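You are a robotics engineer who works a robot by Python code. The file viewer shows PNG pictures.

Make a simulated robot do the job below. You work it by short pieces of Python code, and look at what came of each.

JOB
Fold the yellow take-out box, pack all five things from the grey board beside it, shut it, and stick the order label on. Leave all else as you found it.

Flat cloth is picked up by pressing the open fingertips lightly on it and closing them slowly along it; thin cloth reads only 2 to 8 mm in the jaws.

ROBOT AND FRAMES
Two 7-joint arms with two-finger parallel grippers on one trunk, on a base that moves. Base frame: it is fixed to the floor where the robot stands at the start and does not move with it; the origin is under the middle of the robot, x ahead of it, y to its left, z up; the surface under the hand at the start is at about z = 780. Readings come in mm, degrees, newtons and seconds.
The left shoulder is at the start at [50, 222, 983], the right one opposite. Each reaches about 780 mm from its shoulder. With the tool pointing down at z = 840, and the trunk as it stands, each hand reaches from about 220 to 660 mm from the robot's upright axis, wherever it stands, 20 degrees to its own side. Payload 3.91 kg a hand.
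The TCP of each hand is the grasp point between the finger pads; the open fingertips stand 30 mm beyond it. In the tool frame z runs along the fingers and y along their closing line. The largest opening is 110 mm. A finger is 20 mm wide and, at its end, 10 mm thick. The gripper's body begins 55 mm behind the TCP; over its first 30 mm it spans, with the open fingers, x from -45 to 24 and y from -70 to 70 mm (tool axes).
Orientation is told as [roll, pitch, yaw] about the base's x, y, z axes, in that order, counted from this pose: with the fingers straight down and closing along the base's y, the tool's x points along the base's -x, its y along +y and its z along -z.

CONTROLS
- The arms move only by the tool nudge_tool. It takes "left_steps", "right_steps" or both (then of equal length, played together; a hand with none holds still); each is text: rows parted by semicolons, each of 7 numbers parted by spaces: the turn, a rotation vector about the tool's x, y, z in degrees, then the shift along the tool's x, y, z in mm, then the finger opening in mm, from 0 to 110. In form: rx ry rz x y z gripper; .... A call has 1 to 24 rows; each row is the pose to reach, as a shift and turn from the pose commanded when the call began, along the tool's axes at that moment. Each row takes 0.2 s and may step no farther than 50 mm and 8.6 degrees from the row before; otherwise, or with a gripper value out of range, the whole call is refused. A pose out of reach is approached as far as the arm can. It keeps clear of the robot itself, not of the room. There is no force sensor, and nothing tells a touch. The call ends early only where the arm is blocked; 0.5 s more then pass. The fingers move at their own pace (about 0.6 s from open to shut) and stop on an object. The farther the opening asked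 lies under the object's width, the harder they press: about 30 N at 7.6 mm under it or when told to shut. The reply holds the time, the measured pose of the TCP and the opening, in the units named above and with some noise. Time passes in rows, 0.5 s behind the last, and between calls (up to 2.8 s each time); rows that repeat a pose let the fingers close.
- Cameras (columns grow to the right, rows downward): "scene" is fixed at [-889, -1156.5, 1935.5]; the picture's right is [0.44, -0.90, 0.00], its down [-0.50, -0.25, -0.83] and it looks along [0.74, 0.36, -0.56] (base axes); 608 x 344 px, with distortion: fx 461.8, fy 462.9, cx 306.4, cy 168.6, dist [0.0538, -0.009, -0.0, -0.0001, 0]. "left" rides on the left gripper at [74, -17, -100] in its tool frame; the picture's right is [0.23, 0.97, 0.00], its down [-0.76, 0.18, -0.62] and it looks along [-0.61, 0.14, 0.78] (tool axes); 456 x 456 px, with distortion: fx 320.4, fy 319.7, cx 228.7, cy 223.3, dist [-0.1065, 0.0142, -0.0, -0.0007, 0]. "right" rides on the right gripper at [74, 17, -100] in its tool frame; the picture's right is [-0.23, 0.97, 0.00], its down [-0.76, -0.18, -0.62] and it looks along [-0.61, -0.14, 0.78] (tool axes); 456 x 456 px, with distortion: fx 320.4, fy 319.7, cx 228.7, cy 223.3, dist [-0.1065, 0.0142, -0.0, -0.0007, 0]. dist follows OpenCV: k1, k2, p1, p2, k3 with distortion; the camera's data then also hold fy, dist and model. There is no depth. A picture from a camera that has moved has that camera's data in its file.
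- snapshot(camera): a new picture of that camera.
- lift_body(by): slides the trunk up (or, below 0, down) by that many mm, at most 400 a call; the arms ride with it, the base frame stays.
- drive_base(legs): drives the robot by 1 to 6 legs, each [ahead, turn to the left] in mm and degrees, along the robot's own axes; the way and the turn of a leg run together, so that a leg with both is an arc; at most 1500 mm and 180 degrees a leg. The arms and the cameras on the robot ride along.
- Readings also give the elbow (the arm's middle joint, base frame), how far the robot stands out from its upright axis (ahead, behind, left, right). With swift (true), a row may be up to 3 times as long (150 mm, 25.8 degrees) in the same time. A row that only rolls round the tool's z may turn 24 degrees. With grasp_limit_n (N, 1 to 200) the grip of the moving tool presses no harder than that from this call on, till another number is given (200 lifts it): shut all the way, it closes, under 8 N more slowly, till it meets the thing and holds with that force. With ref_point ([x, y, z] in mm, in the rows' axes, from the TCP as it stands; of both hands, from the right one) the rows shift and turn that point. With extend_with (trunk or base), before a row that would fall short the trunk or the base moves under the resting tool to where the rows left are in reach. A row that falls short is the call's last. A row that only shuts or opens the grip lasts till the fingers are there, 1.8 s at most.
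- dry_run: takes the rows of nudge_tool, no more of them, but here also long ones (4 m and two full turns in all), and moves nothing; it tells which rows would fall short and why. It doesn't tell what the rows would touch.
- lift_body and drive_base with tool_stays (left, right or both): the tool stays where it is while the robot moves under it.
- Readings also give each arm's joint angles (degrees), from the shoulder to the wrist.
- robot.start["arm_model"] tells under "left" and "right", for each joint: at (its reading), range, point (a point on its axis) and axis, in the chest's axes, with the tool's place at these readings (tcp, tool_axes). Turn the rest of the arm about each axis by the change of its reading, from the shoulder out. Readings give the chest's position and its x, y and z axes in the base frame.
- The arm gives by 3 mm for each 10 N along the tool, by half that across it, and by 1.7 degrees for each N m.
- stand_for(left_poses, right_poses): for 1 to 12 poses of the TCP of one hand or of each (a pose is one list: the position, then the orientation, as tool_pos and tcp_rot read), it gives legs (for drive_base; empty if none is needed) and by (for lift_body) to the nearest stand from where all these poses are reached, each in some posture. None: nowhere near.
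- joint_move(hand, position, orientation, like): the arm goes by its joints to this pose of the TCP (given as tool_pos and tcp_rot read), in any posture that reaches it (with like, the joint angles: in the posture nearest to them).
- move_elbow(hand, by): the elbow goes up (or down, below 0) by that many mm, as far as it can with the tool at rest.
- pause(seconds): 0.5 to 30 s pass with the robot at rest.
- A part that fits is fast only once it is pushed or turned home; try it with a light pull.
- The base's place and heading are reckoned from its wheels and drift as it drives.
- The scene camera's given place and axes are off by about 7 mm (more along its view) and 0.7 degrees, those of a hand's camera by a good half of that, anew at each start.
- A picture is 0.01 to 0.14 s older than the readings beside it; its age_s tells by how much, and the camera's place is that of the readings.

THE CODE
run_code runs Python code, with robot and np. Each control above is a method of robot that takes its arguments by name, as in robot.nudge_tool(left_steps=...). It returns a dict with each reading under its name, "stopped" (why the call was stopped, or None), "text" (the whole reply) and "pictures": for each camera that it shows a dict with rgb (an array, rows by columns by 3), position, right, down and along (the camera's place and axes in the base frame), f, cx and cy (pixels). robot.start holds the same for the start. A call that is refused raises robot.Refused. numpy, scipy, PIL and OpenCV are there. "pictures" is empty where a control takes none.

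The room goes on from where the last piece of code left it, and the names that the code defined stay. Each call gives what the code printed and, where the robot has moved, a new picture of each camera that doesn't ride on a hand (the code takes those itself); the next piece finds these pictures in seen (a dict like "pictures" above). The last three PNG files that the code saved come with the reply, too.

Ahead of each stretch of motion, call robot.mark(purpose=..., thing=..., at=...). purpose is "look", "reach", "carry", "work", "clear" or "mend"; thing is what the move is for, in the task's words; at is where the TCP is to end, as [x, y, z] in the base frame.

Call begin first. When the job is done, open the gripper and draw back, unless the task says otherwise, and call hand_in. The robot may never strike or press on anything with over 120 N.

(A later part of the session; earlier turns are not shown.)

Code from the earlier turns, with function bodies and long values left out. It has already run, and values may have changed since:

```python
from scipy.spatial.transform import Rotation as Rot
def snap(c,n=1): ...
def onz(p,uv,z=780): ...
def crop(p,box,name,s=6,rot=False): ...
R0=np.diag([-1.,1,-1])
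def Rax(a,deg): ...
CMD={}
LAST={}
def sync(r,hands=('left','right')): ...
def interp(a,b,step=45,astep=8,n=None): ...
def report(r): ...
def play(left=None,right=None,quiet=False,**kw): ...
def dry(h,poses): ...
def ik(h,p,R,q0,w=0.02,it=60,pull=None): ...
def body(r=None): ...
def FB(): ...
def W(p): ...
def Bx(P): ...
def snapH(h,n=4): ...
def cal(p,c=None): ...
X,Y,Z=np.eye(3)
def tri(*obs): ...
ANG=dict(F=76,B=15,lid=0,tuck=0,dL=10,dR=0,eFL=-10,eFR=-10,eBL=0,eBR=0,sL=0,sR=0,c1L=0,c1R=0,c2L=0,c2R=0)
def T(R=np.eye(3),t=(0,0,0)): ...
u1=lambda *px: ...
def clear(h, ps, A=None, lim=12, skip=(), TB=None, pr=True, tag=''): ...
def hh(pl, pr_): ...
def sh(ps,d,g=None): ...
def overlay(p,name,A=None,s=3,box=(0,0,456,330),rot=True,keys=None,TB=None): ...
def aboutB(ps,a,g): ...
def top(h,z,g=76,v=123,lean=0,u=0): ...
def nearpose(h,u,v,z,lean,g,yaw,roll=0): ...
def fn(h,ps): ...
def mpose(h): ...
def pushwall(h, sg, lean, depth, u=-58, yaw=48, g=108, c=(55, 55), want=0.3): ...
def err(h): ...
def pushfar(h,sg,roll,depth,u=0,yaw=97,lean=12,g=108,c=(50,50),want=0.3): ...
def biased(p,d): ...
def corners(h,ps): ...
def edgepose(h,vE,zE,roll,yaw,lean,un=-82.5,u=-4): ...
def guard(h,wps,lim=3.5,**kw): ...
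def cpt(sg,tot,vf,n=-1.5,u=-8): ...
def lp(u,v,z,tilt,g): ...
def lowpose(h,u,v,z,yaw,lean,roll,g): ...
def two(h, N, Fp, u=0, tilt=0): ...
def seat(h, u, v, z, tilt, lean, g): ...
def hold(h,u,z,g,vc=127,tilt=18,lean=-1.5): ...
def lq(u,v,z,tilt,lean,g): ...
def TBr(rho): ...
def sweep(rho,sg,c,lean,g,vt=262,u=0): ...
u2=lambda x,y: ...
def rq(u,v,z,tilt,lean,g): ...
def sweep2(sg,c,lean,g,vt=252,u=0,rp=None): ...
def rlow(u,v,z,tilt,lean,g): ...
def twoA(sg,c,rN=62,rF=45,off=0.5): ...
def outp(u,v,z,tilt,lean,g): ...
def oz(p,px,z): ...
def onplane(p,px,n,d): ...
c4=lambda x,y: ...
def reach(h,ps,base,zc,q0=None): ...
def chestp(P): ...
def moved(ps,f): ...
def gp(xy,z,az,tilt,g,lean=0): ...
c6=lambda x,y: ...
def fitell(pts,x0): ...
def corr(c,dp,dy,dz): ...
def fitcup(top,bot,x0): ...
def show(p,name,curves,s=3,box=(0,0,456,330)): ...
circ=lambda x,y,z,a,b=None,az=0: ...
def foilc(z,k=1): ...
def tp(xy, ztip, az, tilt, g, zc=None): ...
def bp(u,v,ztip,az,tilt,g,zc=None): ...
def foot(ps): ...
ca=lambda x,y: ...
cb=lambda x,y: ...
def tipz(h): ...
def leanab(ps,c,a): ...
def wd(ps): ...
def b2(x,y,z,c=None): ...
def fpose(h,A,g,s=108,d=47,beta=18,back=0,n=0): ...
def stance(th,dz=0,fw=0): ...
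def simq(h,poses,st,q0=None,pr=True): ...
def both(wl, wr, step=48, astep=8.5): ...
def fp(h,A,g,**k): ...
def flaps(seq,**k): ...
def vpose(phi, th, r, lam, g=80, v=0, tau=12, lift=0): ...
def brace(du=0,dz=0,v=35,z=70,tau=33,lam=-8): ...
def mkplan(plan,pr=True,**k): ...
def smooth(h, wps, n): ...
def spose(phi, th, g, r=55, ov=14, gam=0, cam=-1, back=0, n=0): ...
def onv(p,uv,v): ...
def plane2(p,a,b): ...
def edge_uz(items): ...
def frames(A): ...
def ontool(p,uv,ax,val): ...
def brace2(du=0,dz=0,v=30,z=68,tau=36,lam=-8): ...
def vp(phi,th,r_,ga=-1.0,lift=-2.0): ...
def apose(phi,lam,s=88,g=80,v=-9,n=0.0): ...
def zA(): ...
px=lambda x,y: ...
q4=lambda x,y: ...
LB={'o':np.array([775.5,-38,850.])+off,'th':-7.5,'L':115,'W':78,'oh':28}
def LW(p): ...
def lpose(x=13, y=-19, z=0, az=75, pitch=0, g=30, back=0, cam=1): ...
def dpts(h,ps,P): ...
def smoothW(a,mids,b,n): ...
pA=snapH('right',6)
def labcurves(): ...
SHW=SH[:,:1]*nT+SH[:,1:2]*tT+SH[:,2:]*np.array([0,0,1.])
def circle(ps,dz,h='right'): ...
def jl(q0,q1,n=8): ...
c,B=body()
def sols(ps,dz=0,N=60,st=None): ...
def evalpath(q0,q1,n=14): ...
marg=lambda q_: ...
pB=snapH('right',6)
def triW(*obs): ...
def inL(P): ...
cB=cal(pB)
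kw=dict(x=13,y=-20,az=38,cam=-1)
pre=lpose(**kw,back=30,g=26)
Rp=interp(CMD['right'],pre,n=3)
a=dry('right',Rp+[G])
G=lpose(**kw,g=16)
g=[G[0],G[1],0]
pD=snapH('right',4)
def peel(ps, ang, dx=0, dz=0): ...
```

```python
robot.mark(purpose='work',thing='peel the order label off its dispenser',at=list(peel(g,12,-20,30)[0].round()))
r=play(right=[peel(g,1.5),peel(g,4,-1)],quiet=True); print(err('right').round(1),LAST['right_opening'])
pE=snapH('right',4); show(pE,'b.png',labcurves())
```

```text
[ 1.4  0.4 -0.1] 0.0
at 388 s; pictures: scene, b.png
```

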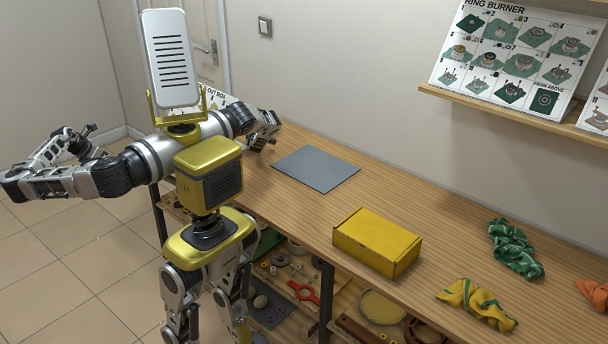

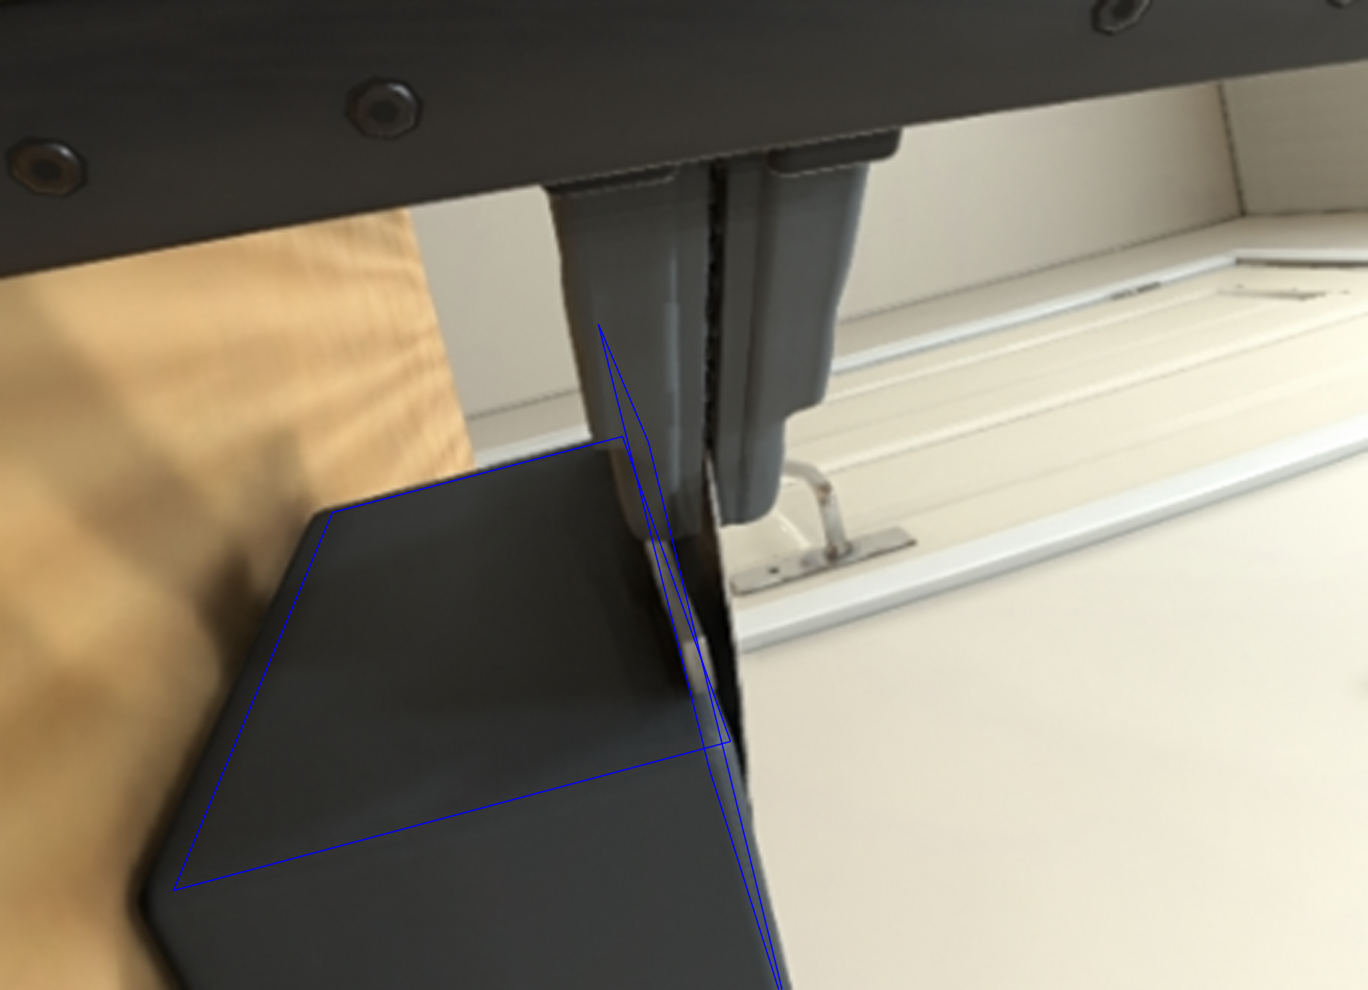

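```python
LT=(LW([(0,-37,0),(114,-37,0),(114,37,0),(0,37,0)])-pD['tp'])@pD['tR']; LT[:,1]=0; print(LT.round(1))
def labheld(p): return p['tp']+LT@p['tR'].T
def dense(P,n=10): P=np.vstack([P,P[:1]]); return np.vstack([np.linspace(P[i],P[i+1],n) for i in range(len(P)-1)])
show(pE,'a.png',[dense(labheld(pE))],s=5,box=(150,0,290,200))
r=play(right=[peel(g,8,-2),peel(g,12,-4,3)],quiet=True); print(err('right').round(1),LAST['right_opening'])
pF=snapH('right',4); show(pF,'b.png',[dense(labheld(pF))])
```

```text
[[  5.9   0.   10.4]
 [ 76.1   0.  100.2]
 [ 17.8   0.  145.7]
 [-52.4   0.   55.9]]
[-0.2 -1.   0.7] 0.0
at 389 s; pictures: scene, a.png, b.png
```

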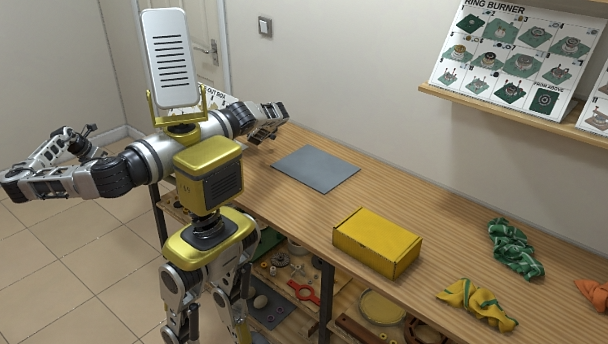

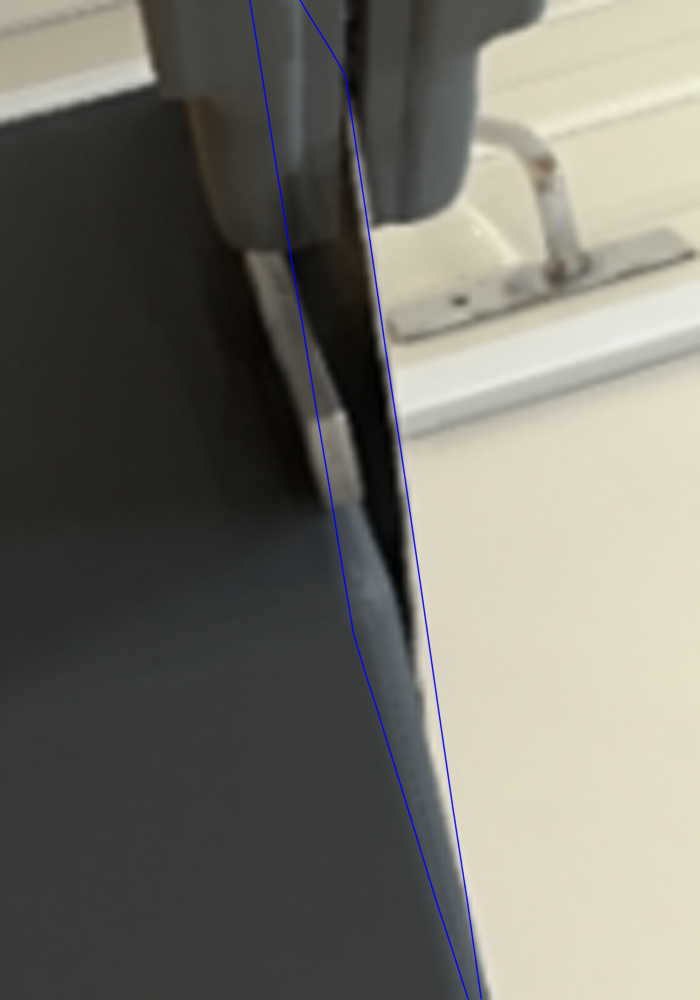

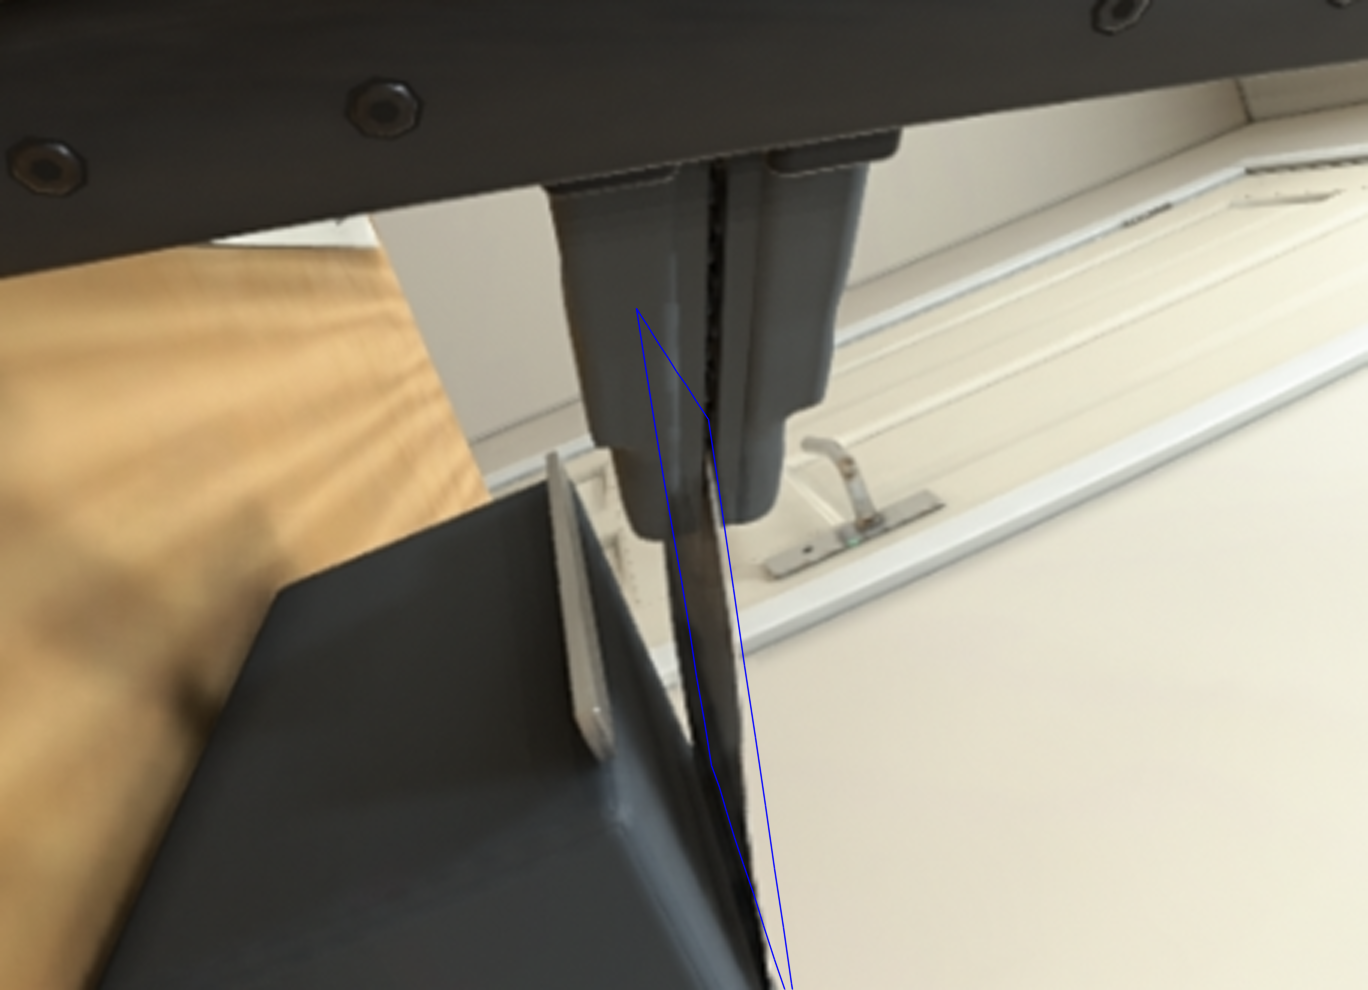

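```python
r=play(right=[peel(g,12,-7,12),peel(g,10,-13,28),peel(g,7,-22,52)],quiet=True); print(err('right').round(1),LAST['right_opening'])
pG=snapH('right',4); show(pG,'b.png',[dense(labheld(pG))]+labcurves()[1:])
p=snap('scene',8); crop(p,(226,90,308,160),'a.png',12,False)
```

```text
[ 1.2 -0.4  1. ] 0.0
at 391 s; pictures: scene, b.png, a.png
```

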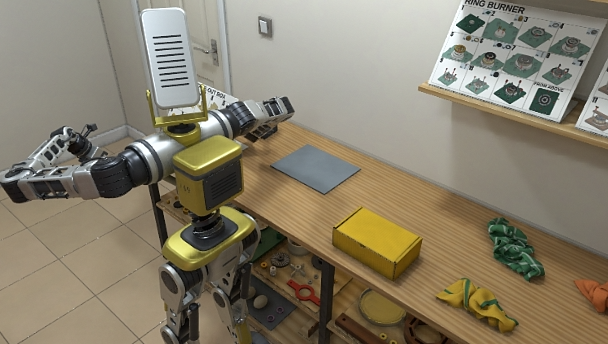

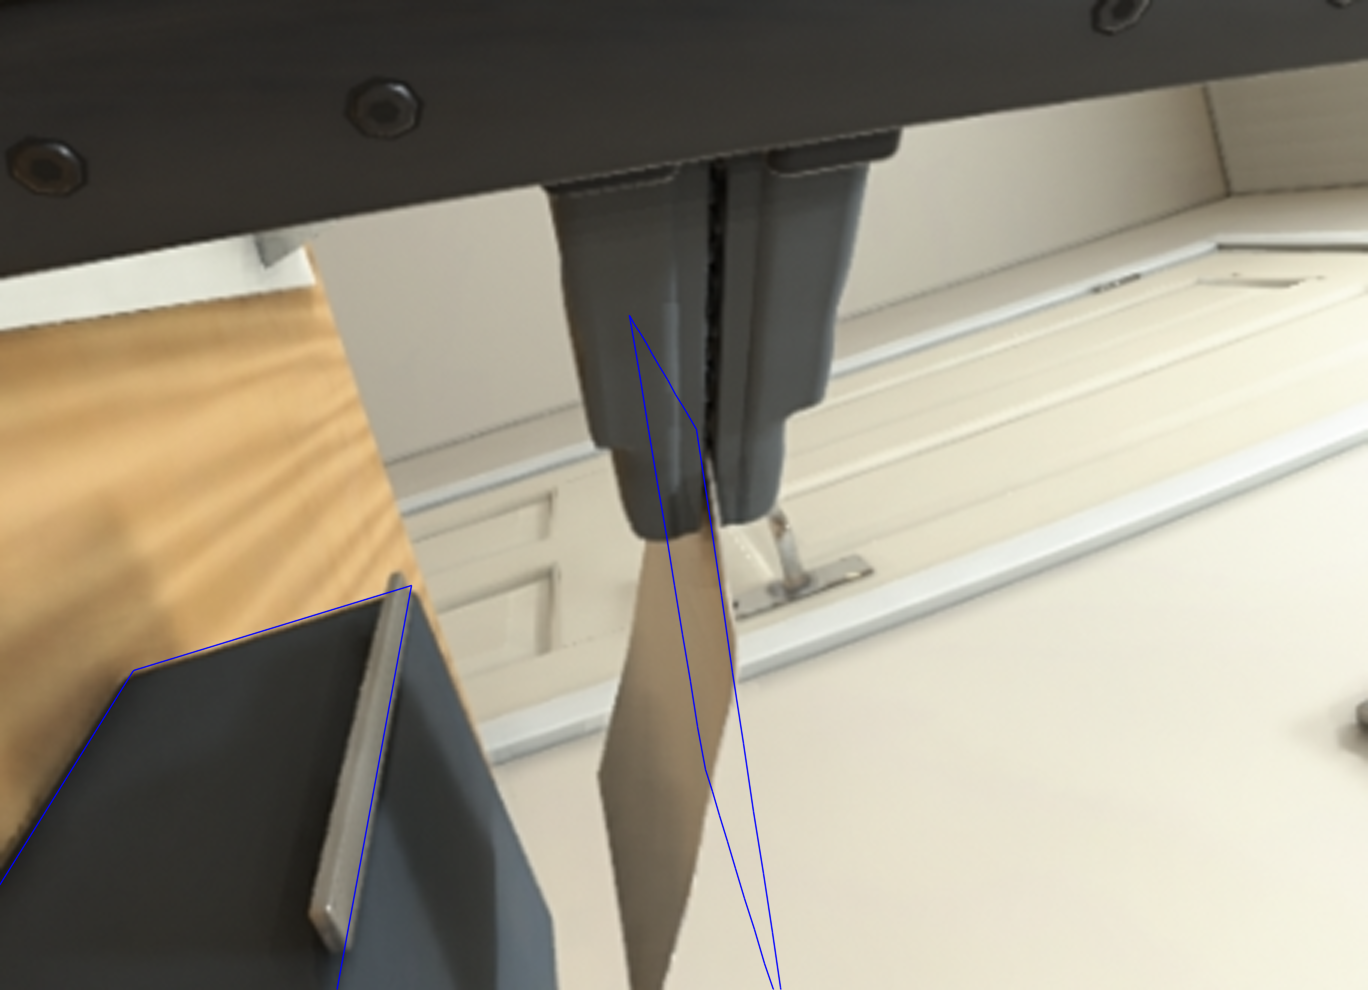

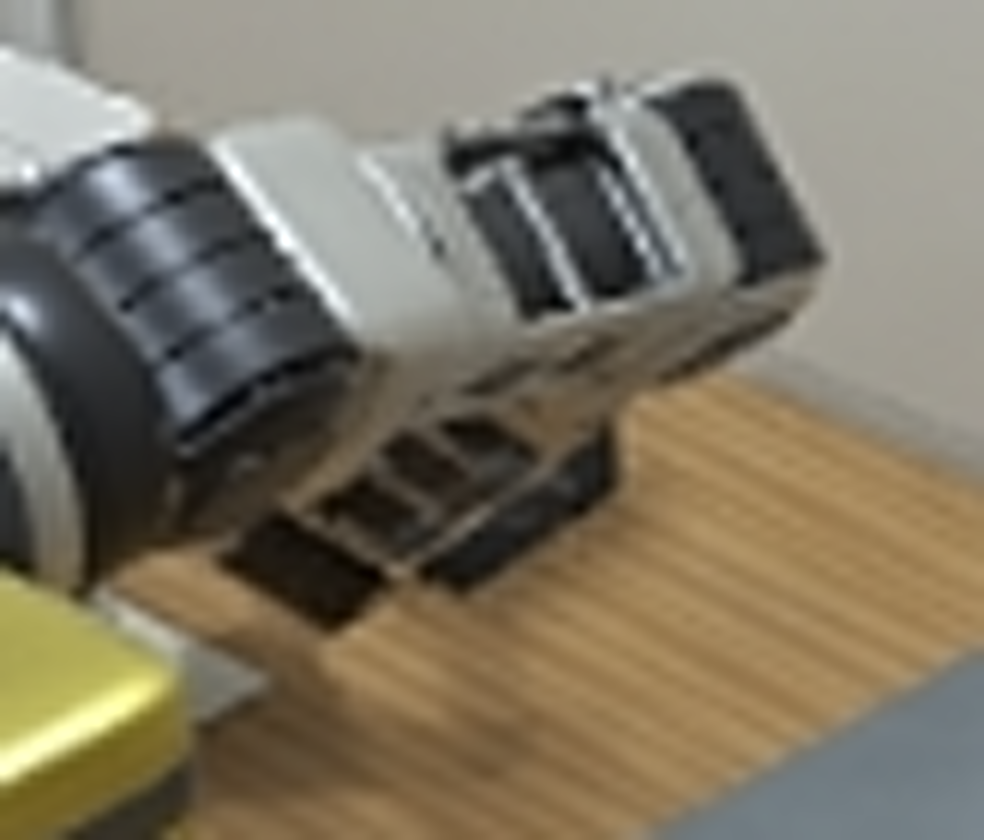

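```python
GT=np.linalg.inv(T(Rax(Z,LB['th']),LB['o']))@T(pD['tR'],pD['tp']); print(GT.round(2))
def hpose(u,v,z,pitch,g=0,yaw=0):
    # the label's near edge (its middle) at (u,v,z) of the box, near end raised by pitch
    M=T(Rax(Z,yaw)@Rax(Y,pitch),(u,v,z))@GT; return [W(M[:3,3]),FB()@M[:3,:3],g]
H0=hpose(-52,-8,165,4)
robot.mark(purpose='carry',thing='order label',at=list(hpose(-55,-8,101,8)[0].round()))
r=robot.drive_base(legs=[[-276,0]]); LAST.update(r); sync(r); print(r['stopped'],r['robot x, y, heading'])
b=np.array(LAST['robot x, y, heading']); turn=-20.2-b[2]; b0=np.r_[b[:2],0]
def unturn(ps): Q=Rax(Z,-turn); return [b0+Q@(ps[0]-b0),Q@ps[1],ps[2]]
C0=unturn(hpose(-52,-8,185,4)); print(CMD['right'][0].round(),C0[0].round(),np.degrees(Rot.from_matrix(CMD['right'][1].T@C0[1]).magnitude()))
c,B=body(); S_=c+B@[50,-222,0]
m=(CMD['right'][0]+C0[0])/2+[20,45,12]
Rp=smoothW(CMD['right'],[(0.5,*m)],C0,15); print([round(np.linalg.norm(w[0]-190*w[1][:,2]-S_)) for w in Rp],[dpts('right',w,SHW)[0] for w in Rp])
print(np.round([np.linalg.norm(a[0]-b_[0]) for a,b_ in zip([CMD['right']]+Rp,Rp)]),min(hh(CMD['left'],w) for w in Rp))
print([round(min(np.linalg.norm(SHW-p_,axis=1).min() for p_ in w[0]+LT@w[1].T)) for w in Rp])
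a=dry('right',Rp+[unturn(hpose(-55,-8,101,8)),unturn(hpose(-120,-60,110,8))])
qq=np.array(LAST['right_joint angles'])
for w in Rp[1::2]+[Rp[-1],unturn(hpose(-55,-8,101,8))]:
    qq,e,a_,el=ik('right',B.T@(w[0]-c),B.T@w[1],qq,it=30); print(qq.round(),round(e,1))
```

```text
[[ 6.200e-01 -1.000e-02  7.900e-01 -1.181e+01]
 [-7.900e-01  0.000e+00  6.200e-01 -3.870e+01]
 [-1.000e-02 -1.000e+00 -0.000e+00  1.100e+00]
 [ 0.000e+00  0.000e+00  0.000e+00  1.000e+00]]
None [-72.3, -636.8, 77.2]
[ 675. -341.  923.] [ 139. -295.  967.] 87.30586810619063
[486, 469, 453, 438, 425, 412, 399, 387, 375, 363, 352, 342, 334, 327, 321] [269, 250, 236, 229, 229, 235, 245, 262, 285, 313, 345, 371, 384, 399, 418]
[34. 34. 34. 34. 35. 35. 35. 36. 37. 38. 38. 39. 40. 40. 40.] (135, 'left.tip+', 'right.tip-')
[222, 203, 189, 154, 129, 120, 132, 162, 191, 220, 256, 296, 340, 387, 434]
every row is in reach
[ 35.  75. -79.  82. -44. -53.  59.] 0.0
[ 35.  78. -80.  91. -52. -52.  59.] 0.0
[ 35.  78. -81.  99. -60. -50.  59.] 0.0
[ 35.  78. -82. 105. -68. -47.  58.] 0.0
[ 35.  77. -83. 111. -76. -44.  58.] 0.0
[ 35.  74. -85. 117. -82. -40.  56.] 0.0
[ 36.  69. -87. 120. -87. -35.  53.] 0.0
[ 36.  66. -88. 121. -88. -31.  50.] 0.0
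[ 34.  58. -93. 107. -98. -36.  61.] 0.0
at 392 s; pictures: scene
```

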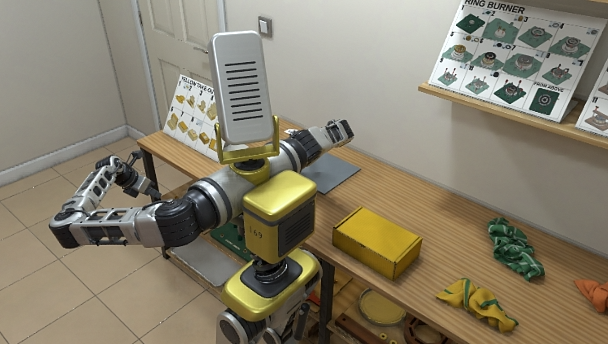

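```python
dl=min(dpts('left',CMD['left'],dense(w[0]+LT@w[1].T))[0] for w in Rp); print(dl)
if dl>25:
    r=play(right=Rp,quiet=True); print(r['stopped'],r['right_joint angles'],r['right_elbow'],err('right').round(1))
    pG=snapH('right',2); show(pG,'c.png',[dense(labheld(pG))],s=2)
    if not r['stopped']:
        r=robot.drive_base(legs=[[0,float(turn)]]); LAST.update(r); sync(r); print(r['stopped'],r['robot x, y, heading']); report(r)
        pL=snapH('left'); pR=snapH('right'); overlay(pL,'a.png',ANG,box=(0,0,456,330),s=3,keys=('F','lid','c1L','c1R','B')); overlay(pR,'b.png',ANG,box=(0,0,456,330),s=3,keys=('F','lid','c1L','c1R'))
```

```text
53
None [35.4, 65.9, -86.3, 121.7, -87.5, -30.9, 50.1] [430.6, -620.2, 1115.5] [-0.4  1.   2.2]
None [-79.0, -638.4, -20.4]
left [400.2, -782.6, 989.1] [9.9, 35.8, 80.3] open 0.2 err [0. 0. 0.] 0.0 q [73.1, 30.5, -80.7, 81.7, -76.0, 63.9, -39.2] elb [337.7, -416.9, 1156.0]
right [241.8, -897.1, 968.6] [-86.5, -2.9, 112.4] open 0.0 err [0. 0. 0.] 0.0 q [35.3, 65.9, -86.3, 121.7, -87.6, -30.9, 50.0] elb [-119.4, -1145.3, 1115.0]
t 400.2 stopped None chest [-73.1, -642.3, 1229.8] base [-79.0, -638.4, -20.4]
at 400 s; pictures: scene, c.png, a.png, b.png
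```

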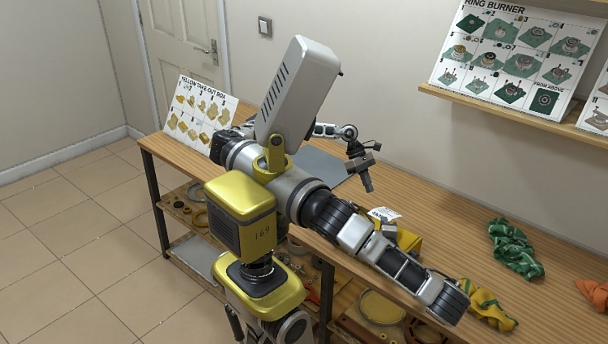

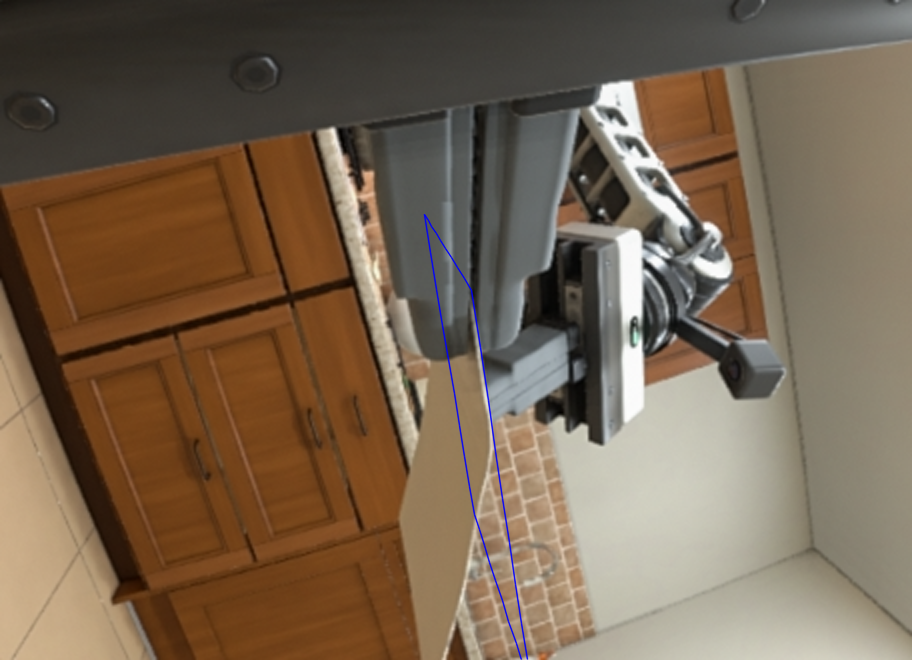

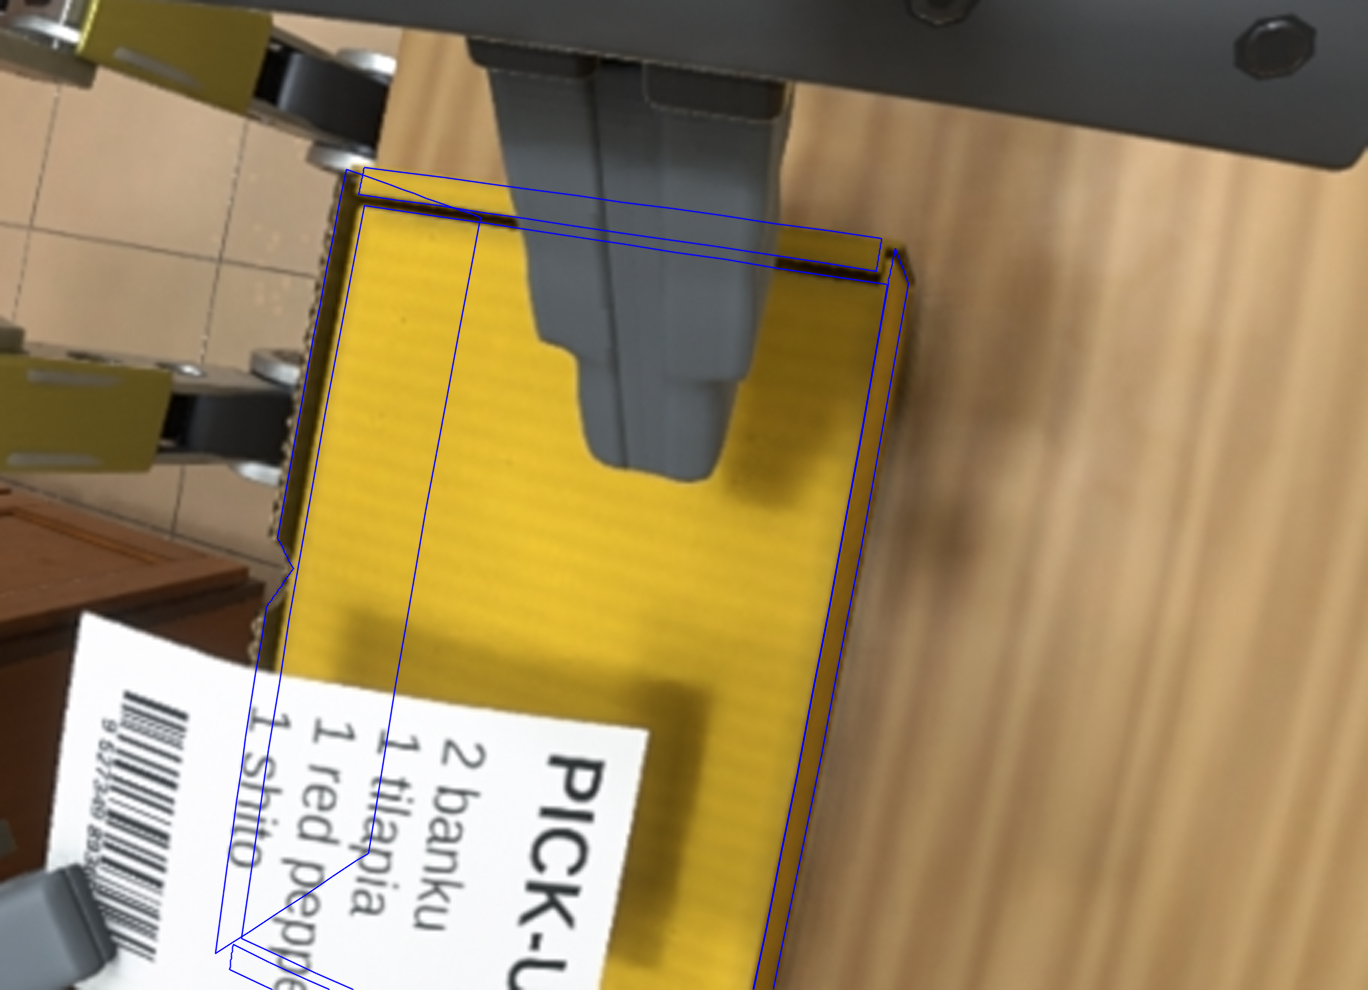

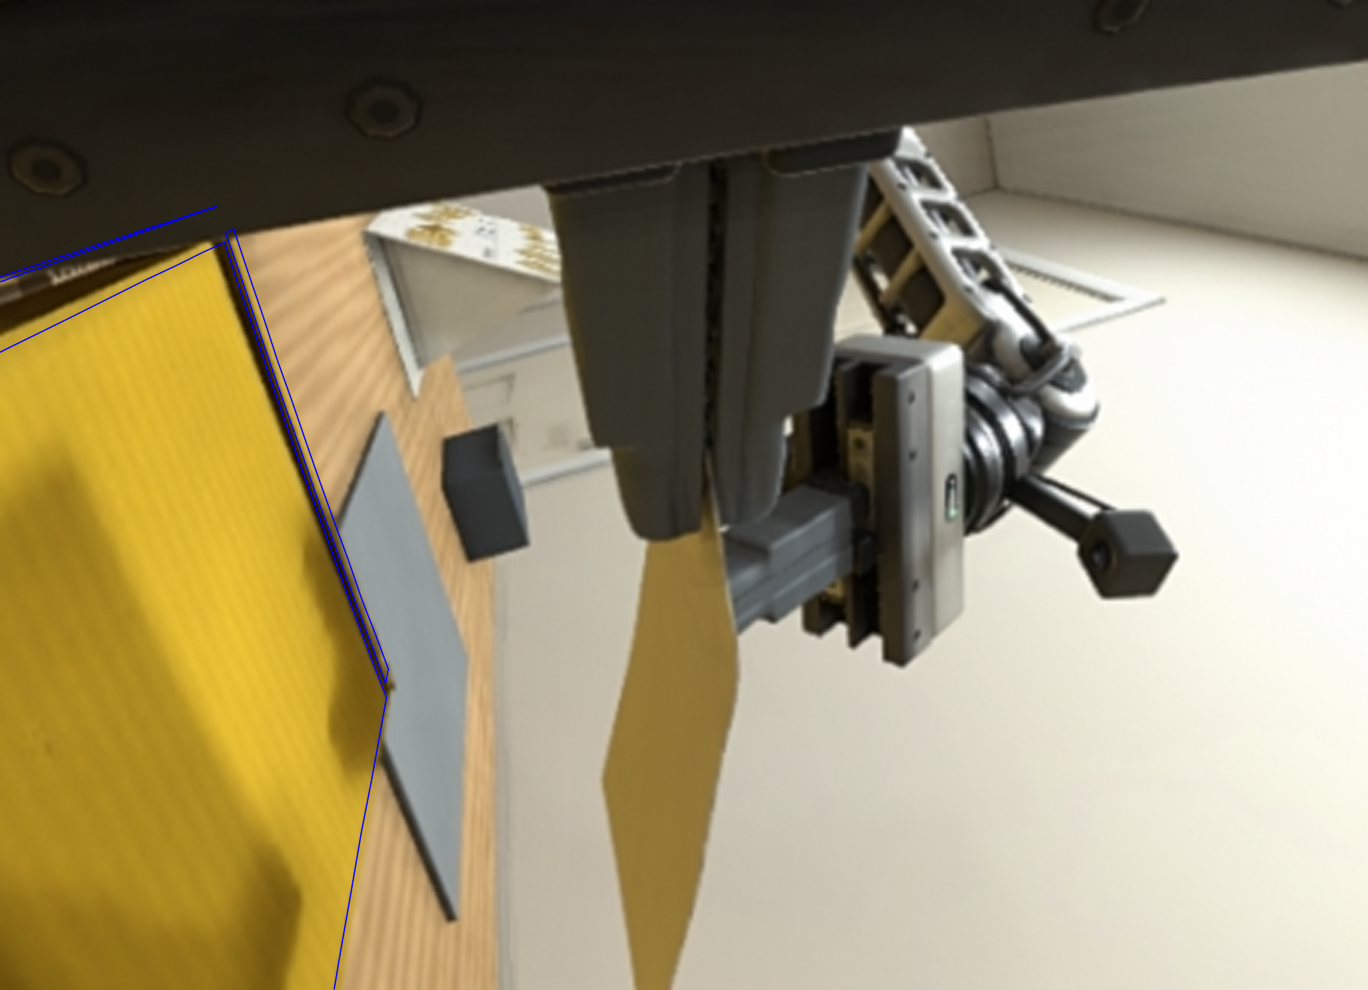

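```python
print('FL',tri((pL,u1(648,731)),(pR,u1(603,779)))); Hh=Bx(labheld(pR)); print(Hh.round(1))
cL=cal(pL); print('NL',Bx(onz(cL,u1(83,612),780+Hh[3,2])[0]).round(1),'near edge',Bx(onz(cL,u1(47,865),780+Hh[3,2])[0]).round(1))
zf=tri((pL,u1(648,731)),(pR,u1(603,779)))[2]; print('far edge',Bx(onz(cL,u1(603,985),780+zf)[0]).round(1))
print('lid corners',[Bx(onz(cL,u1(x,y),780+z)[0]).round(1) for x,y,z in ((358,209,83),(880,285,85.5))])
def ppose(u,v,z,g=22,tau=30):
    R=Rax(Z,-90)@Rax(Y,-tau)@R0@Rax(Z,180); low=min((R@np.array([x,0,31]))[2] for x in (-9,9)); xs=-9 if (R@[-9,0,31])[2]<(R@[9,0,31])[2] else 9
    return [W(np.array([u,v,z])-R@[xs,0,31]),FB()@R,g]
for u in (35,10,-30): simq('left',[ppose(u,-8,85)],body(),q0=LAST['left_joint angles'])
HF=hpose(-55,-8,101,8); clear('right',HF,lim=14); print(hh(ppose(35,-8,85),HF),hh(ppose(5,-8,85),HF))
```

```text
FL [ 58.5  17.7 154.1   0.5]
[[-47.8 -50.5 187.7]
 [ 65.9 -51.1 178.6]
 [ 66.2  22.9 178.8]
 [-47.4  23.5 187.8]]
NL [-49.   19.2 187.8] near edge [-49.8 -34.1 187.8]
far edge [ 58.6 -34.5 154.1]
lid corners [array([-78.1, 115.1,  83. ]), array([ 79.8, 115.9,  85.5])]
left 0 [ 71.  13. -95.  75. -92.  49. -26.] err 0.0 0.0 w 489 elb [-78. 350. 354.]
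left 0 [ 70.  15. -95.  82. -98.  49. -20.] err 0.0 0.0 w 469 elb [-81. 360. 349.]
left 0 [  67.   17.  -94.   91. -107.   51.  -10.] err 0.0 0.0 w 438 elb [-88. 372. 335.]
 F:fin++7,blk++6,body+11 lid:tip++4,fin++2,blk++14 tuck:tip++13,fin++5,blk++12
(50, 'left.fin+', 'right.tip-') (25, 'right.tip-', 'left.tip+')
at 400 s; pictures: none, as the robot has not moved
```

```python
Rp=[hpose(-47,-7,160,4),hpose(-47,-2,135,4),hpose(-47,-1,123,4),hpose(-47.5,-1,117,4.5),hpose(-50,-1,109,6),hpose(-52,-1,101.5,8)]
PH0=ppose(33,-6,112,g=24)
Lp=interp(CMD['left'],PH0,n=6)
Lp=[sh(w,(0,d,dz)) for w,d,dz in zip(Lp,(6,10,10,7,3,0),(6,10,14,14,9,0))]
for l,w in zip(Lp,Rp): print(dpts('left',l,dense(w[0]+LT@w[1].T))[0],hh(l,w)[0],end=' | ')
a=dry('right',Rp); a=dry('left',Lp)
r=play(left=Lp,right=Rp,quiet=True); print(err('left').round(1),err('right').round(1))
pL=snapH('left'); pR=snapH('right'); overlay(pL,'a.png',ANG,box=(0,0,456,330),s=3,keys=('F','lid')); overlay(pR,'b.png',ANG,box=(0,0,456,330),s=3,keys=('F','lid'))
```

```text
46 120 | 50 108 | 46 95 | 37 78 | 35 61 | 27 46 | every row is in reach
every row is in reach
[-0.8  0.5  1.1] [ 0.5 -0.9 -0.4]
at 402 s; pictures: scene, a.png, b.png
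```

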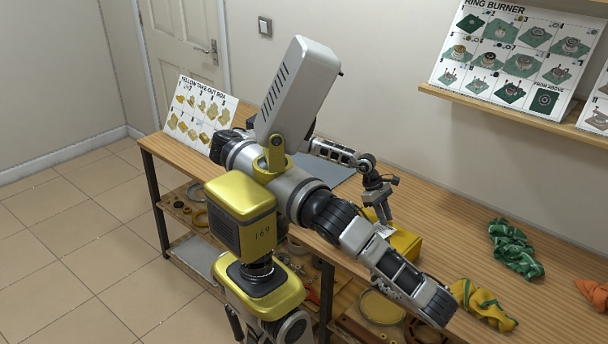

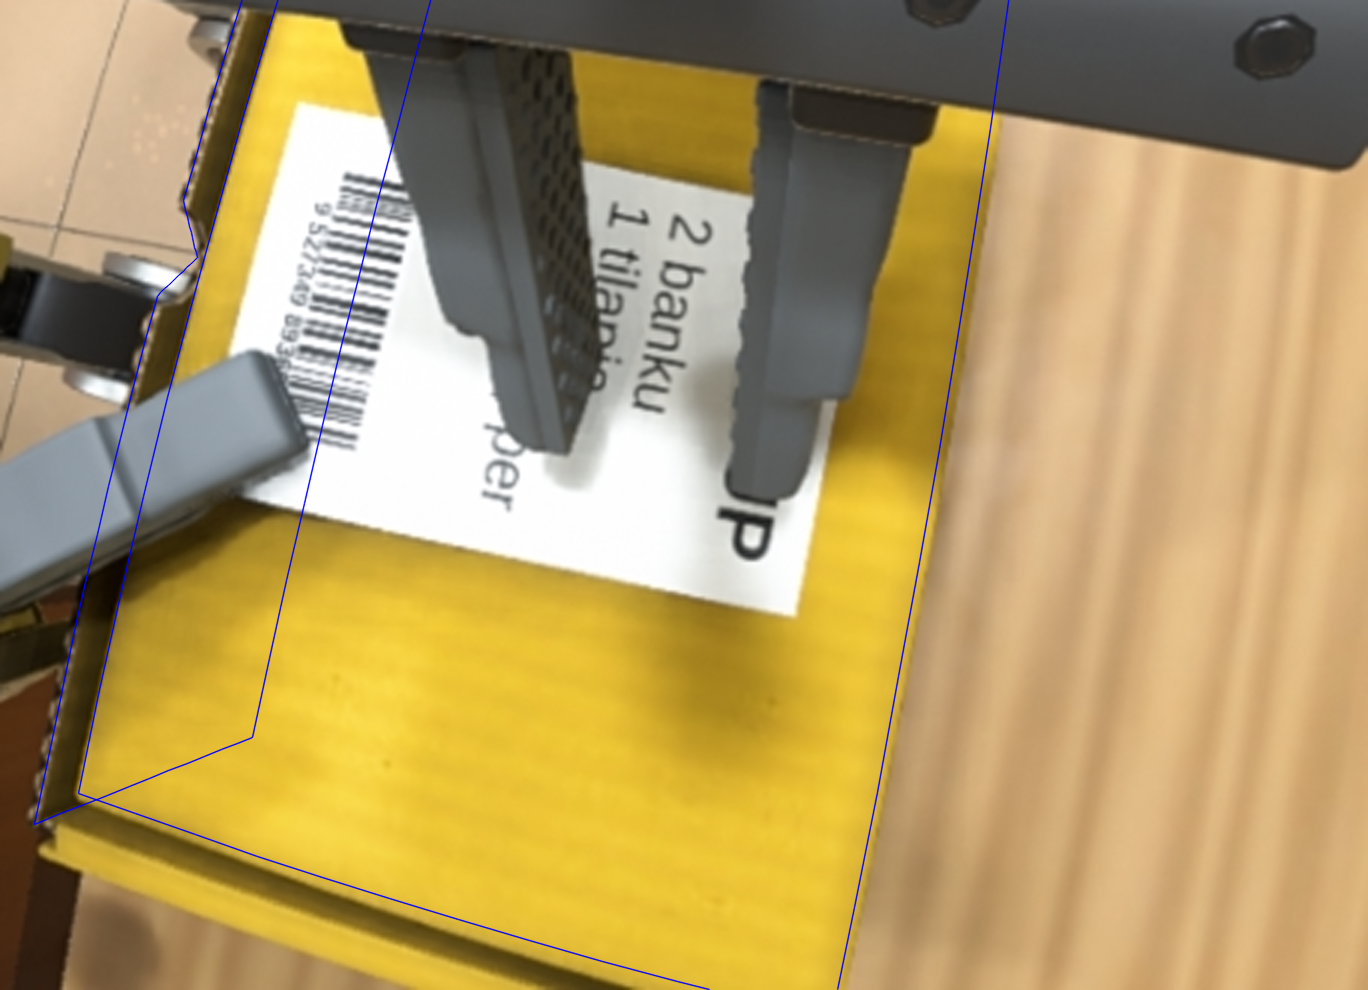

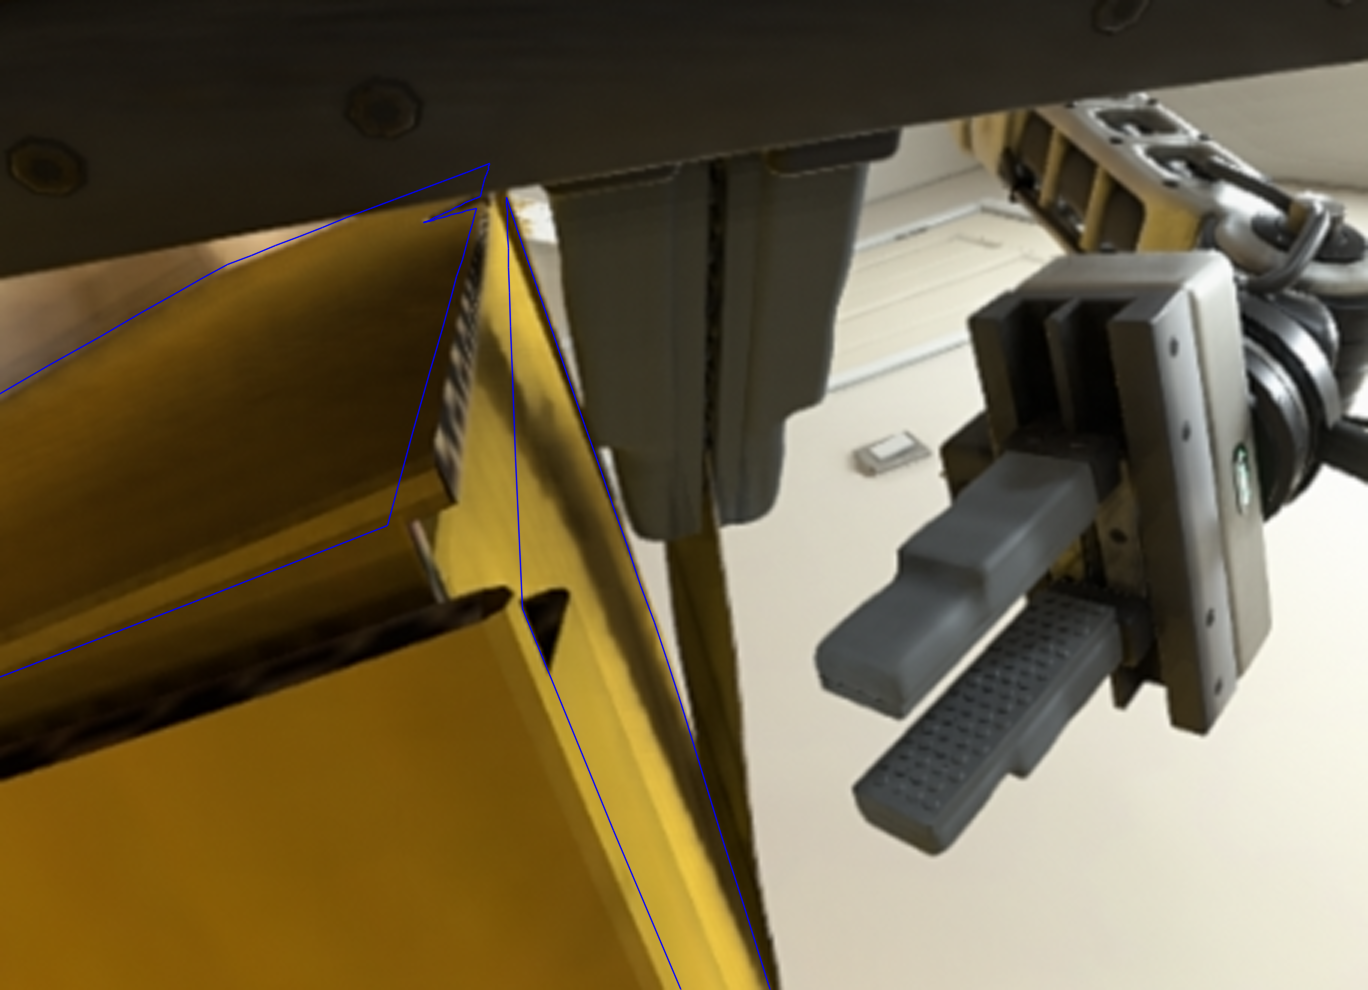

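```python
robot.mark(purpose='work',thing='press the order label onto the lid',at=list(ppose(33,-6,81,g=24)[0].round()))
r=play(left=[ppose(33,-6,94,g=24),ppose(33,-6,85,g=24),ppose(33,-6,80.5,g=24)],right=[CMD['right'],hpose(-51.3,-1,101,8),hpose(-51,-1,100.5,8)],quiet=True); print(err('left').round(1),err('right').round(1))
pL=snapH('left'); pR=snapH('right'); crop(pL,(0,0,456,330),'a.png',3,True); crop(pR,(0,0,456,330),'b.png',3,True)
```

```text
[-1.  -1.7  4.8] [-0.5 -0.9 -1.7]
at 403 s; pictures: scene, a.png, b.png
```

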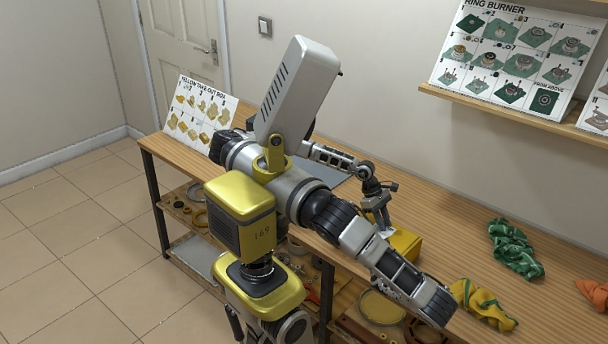

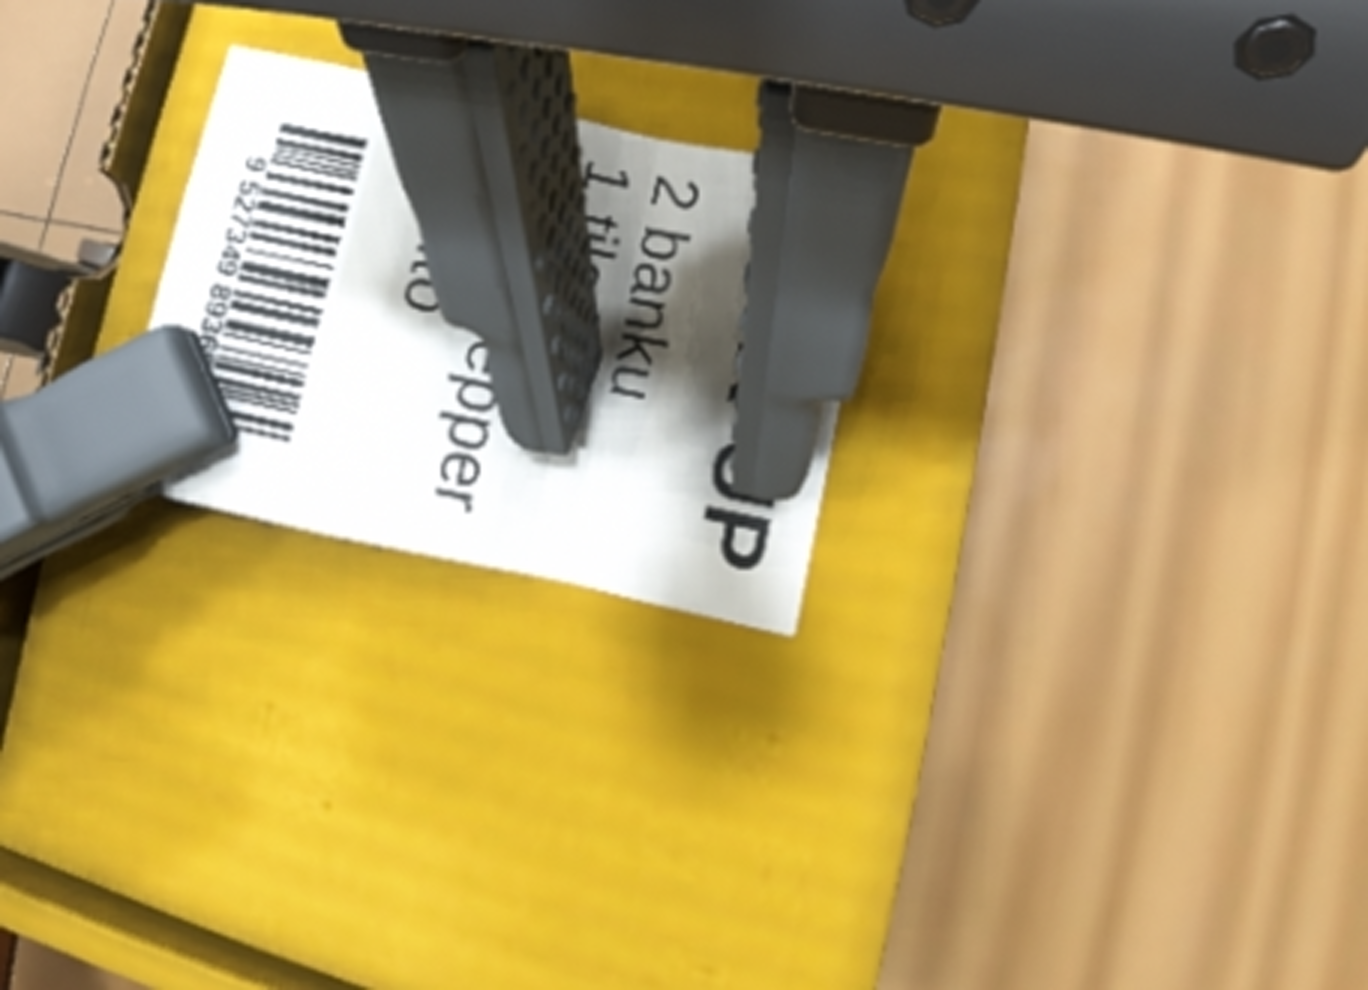

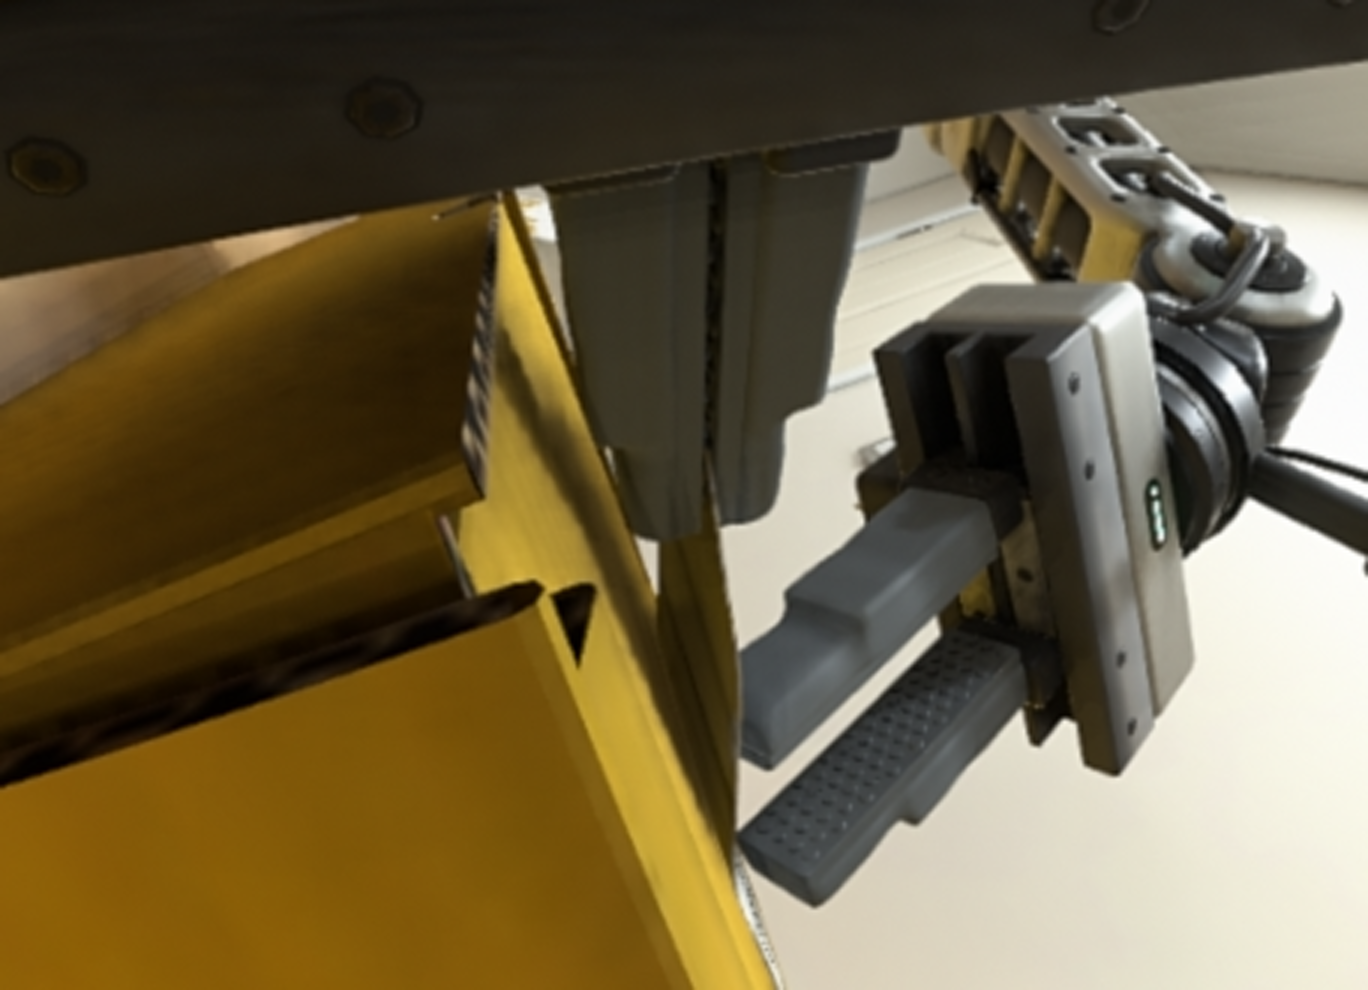

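```python
Rn=CMD['right']; zt=Rn[1][:,2]; yt=Rn[1][:,1]
def ro_(back,up,g): return [Rn[0]-zt*back-yt*g/2+[0,0,up],Rn[1],g]
Rp=[ro_(0,1,7),ro_(8,1,7),ro_(24,1,7),ro_(60,8,10),ro_(100,30,14)]
for w in Rp: clear('right',w,lim=4)
robot.mark(purpose='clear',thing='order label',at=list(Rp[-1][0].round()))
r=play(right=Rp,quiet=True); print(err('left').round(1),err('right').round(1),LAST['right_opening'])
pL=snapH('left'); pR=snapH('right'); crop(pL,(0,0,456,330),'a.png',3,True); crop(pR,(0,0,456,330),'b.png',3,True)
```

```text
lid:fin++2
 lid:fin++3
 
 
 
[0.  0.8 4.5] [ 3.3 -3.7 -0.1] 14.4
at 405 s; pictures: scene, a.png, b.png
```

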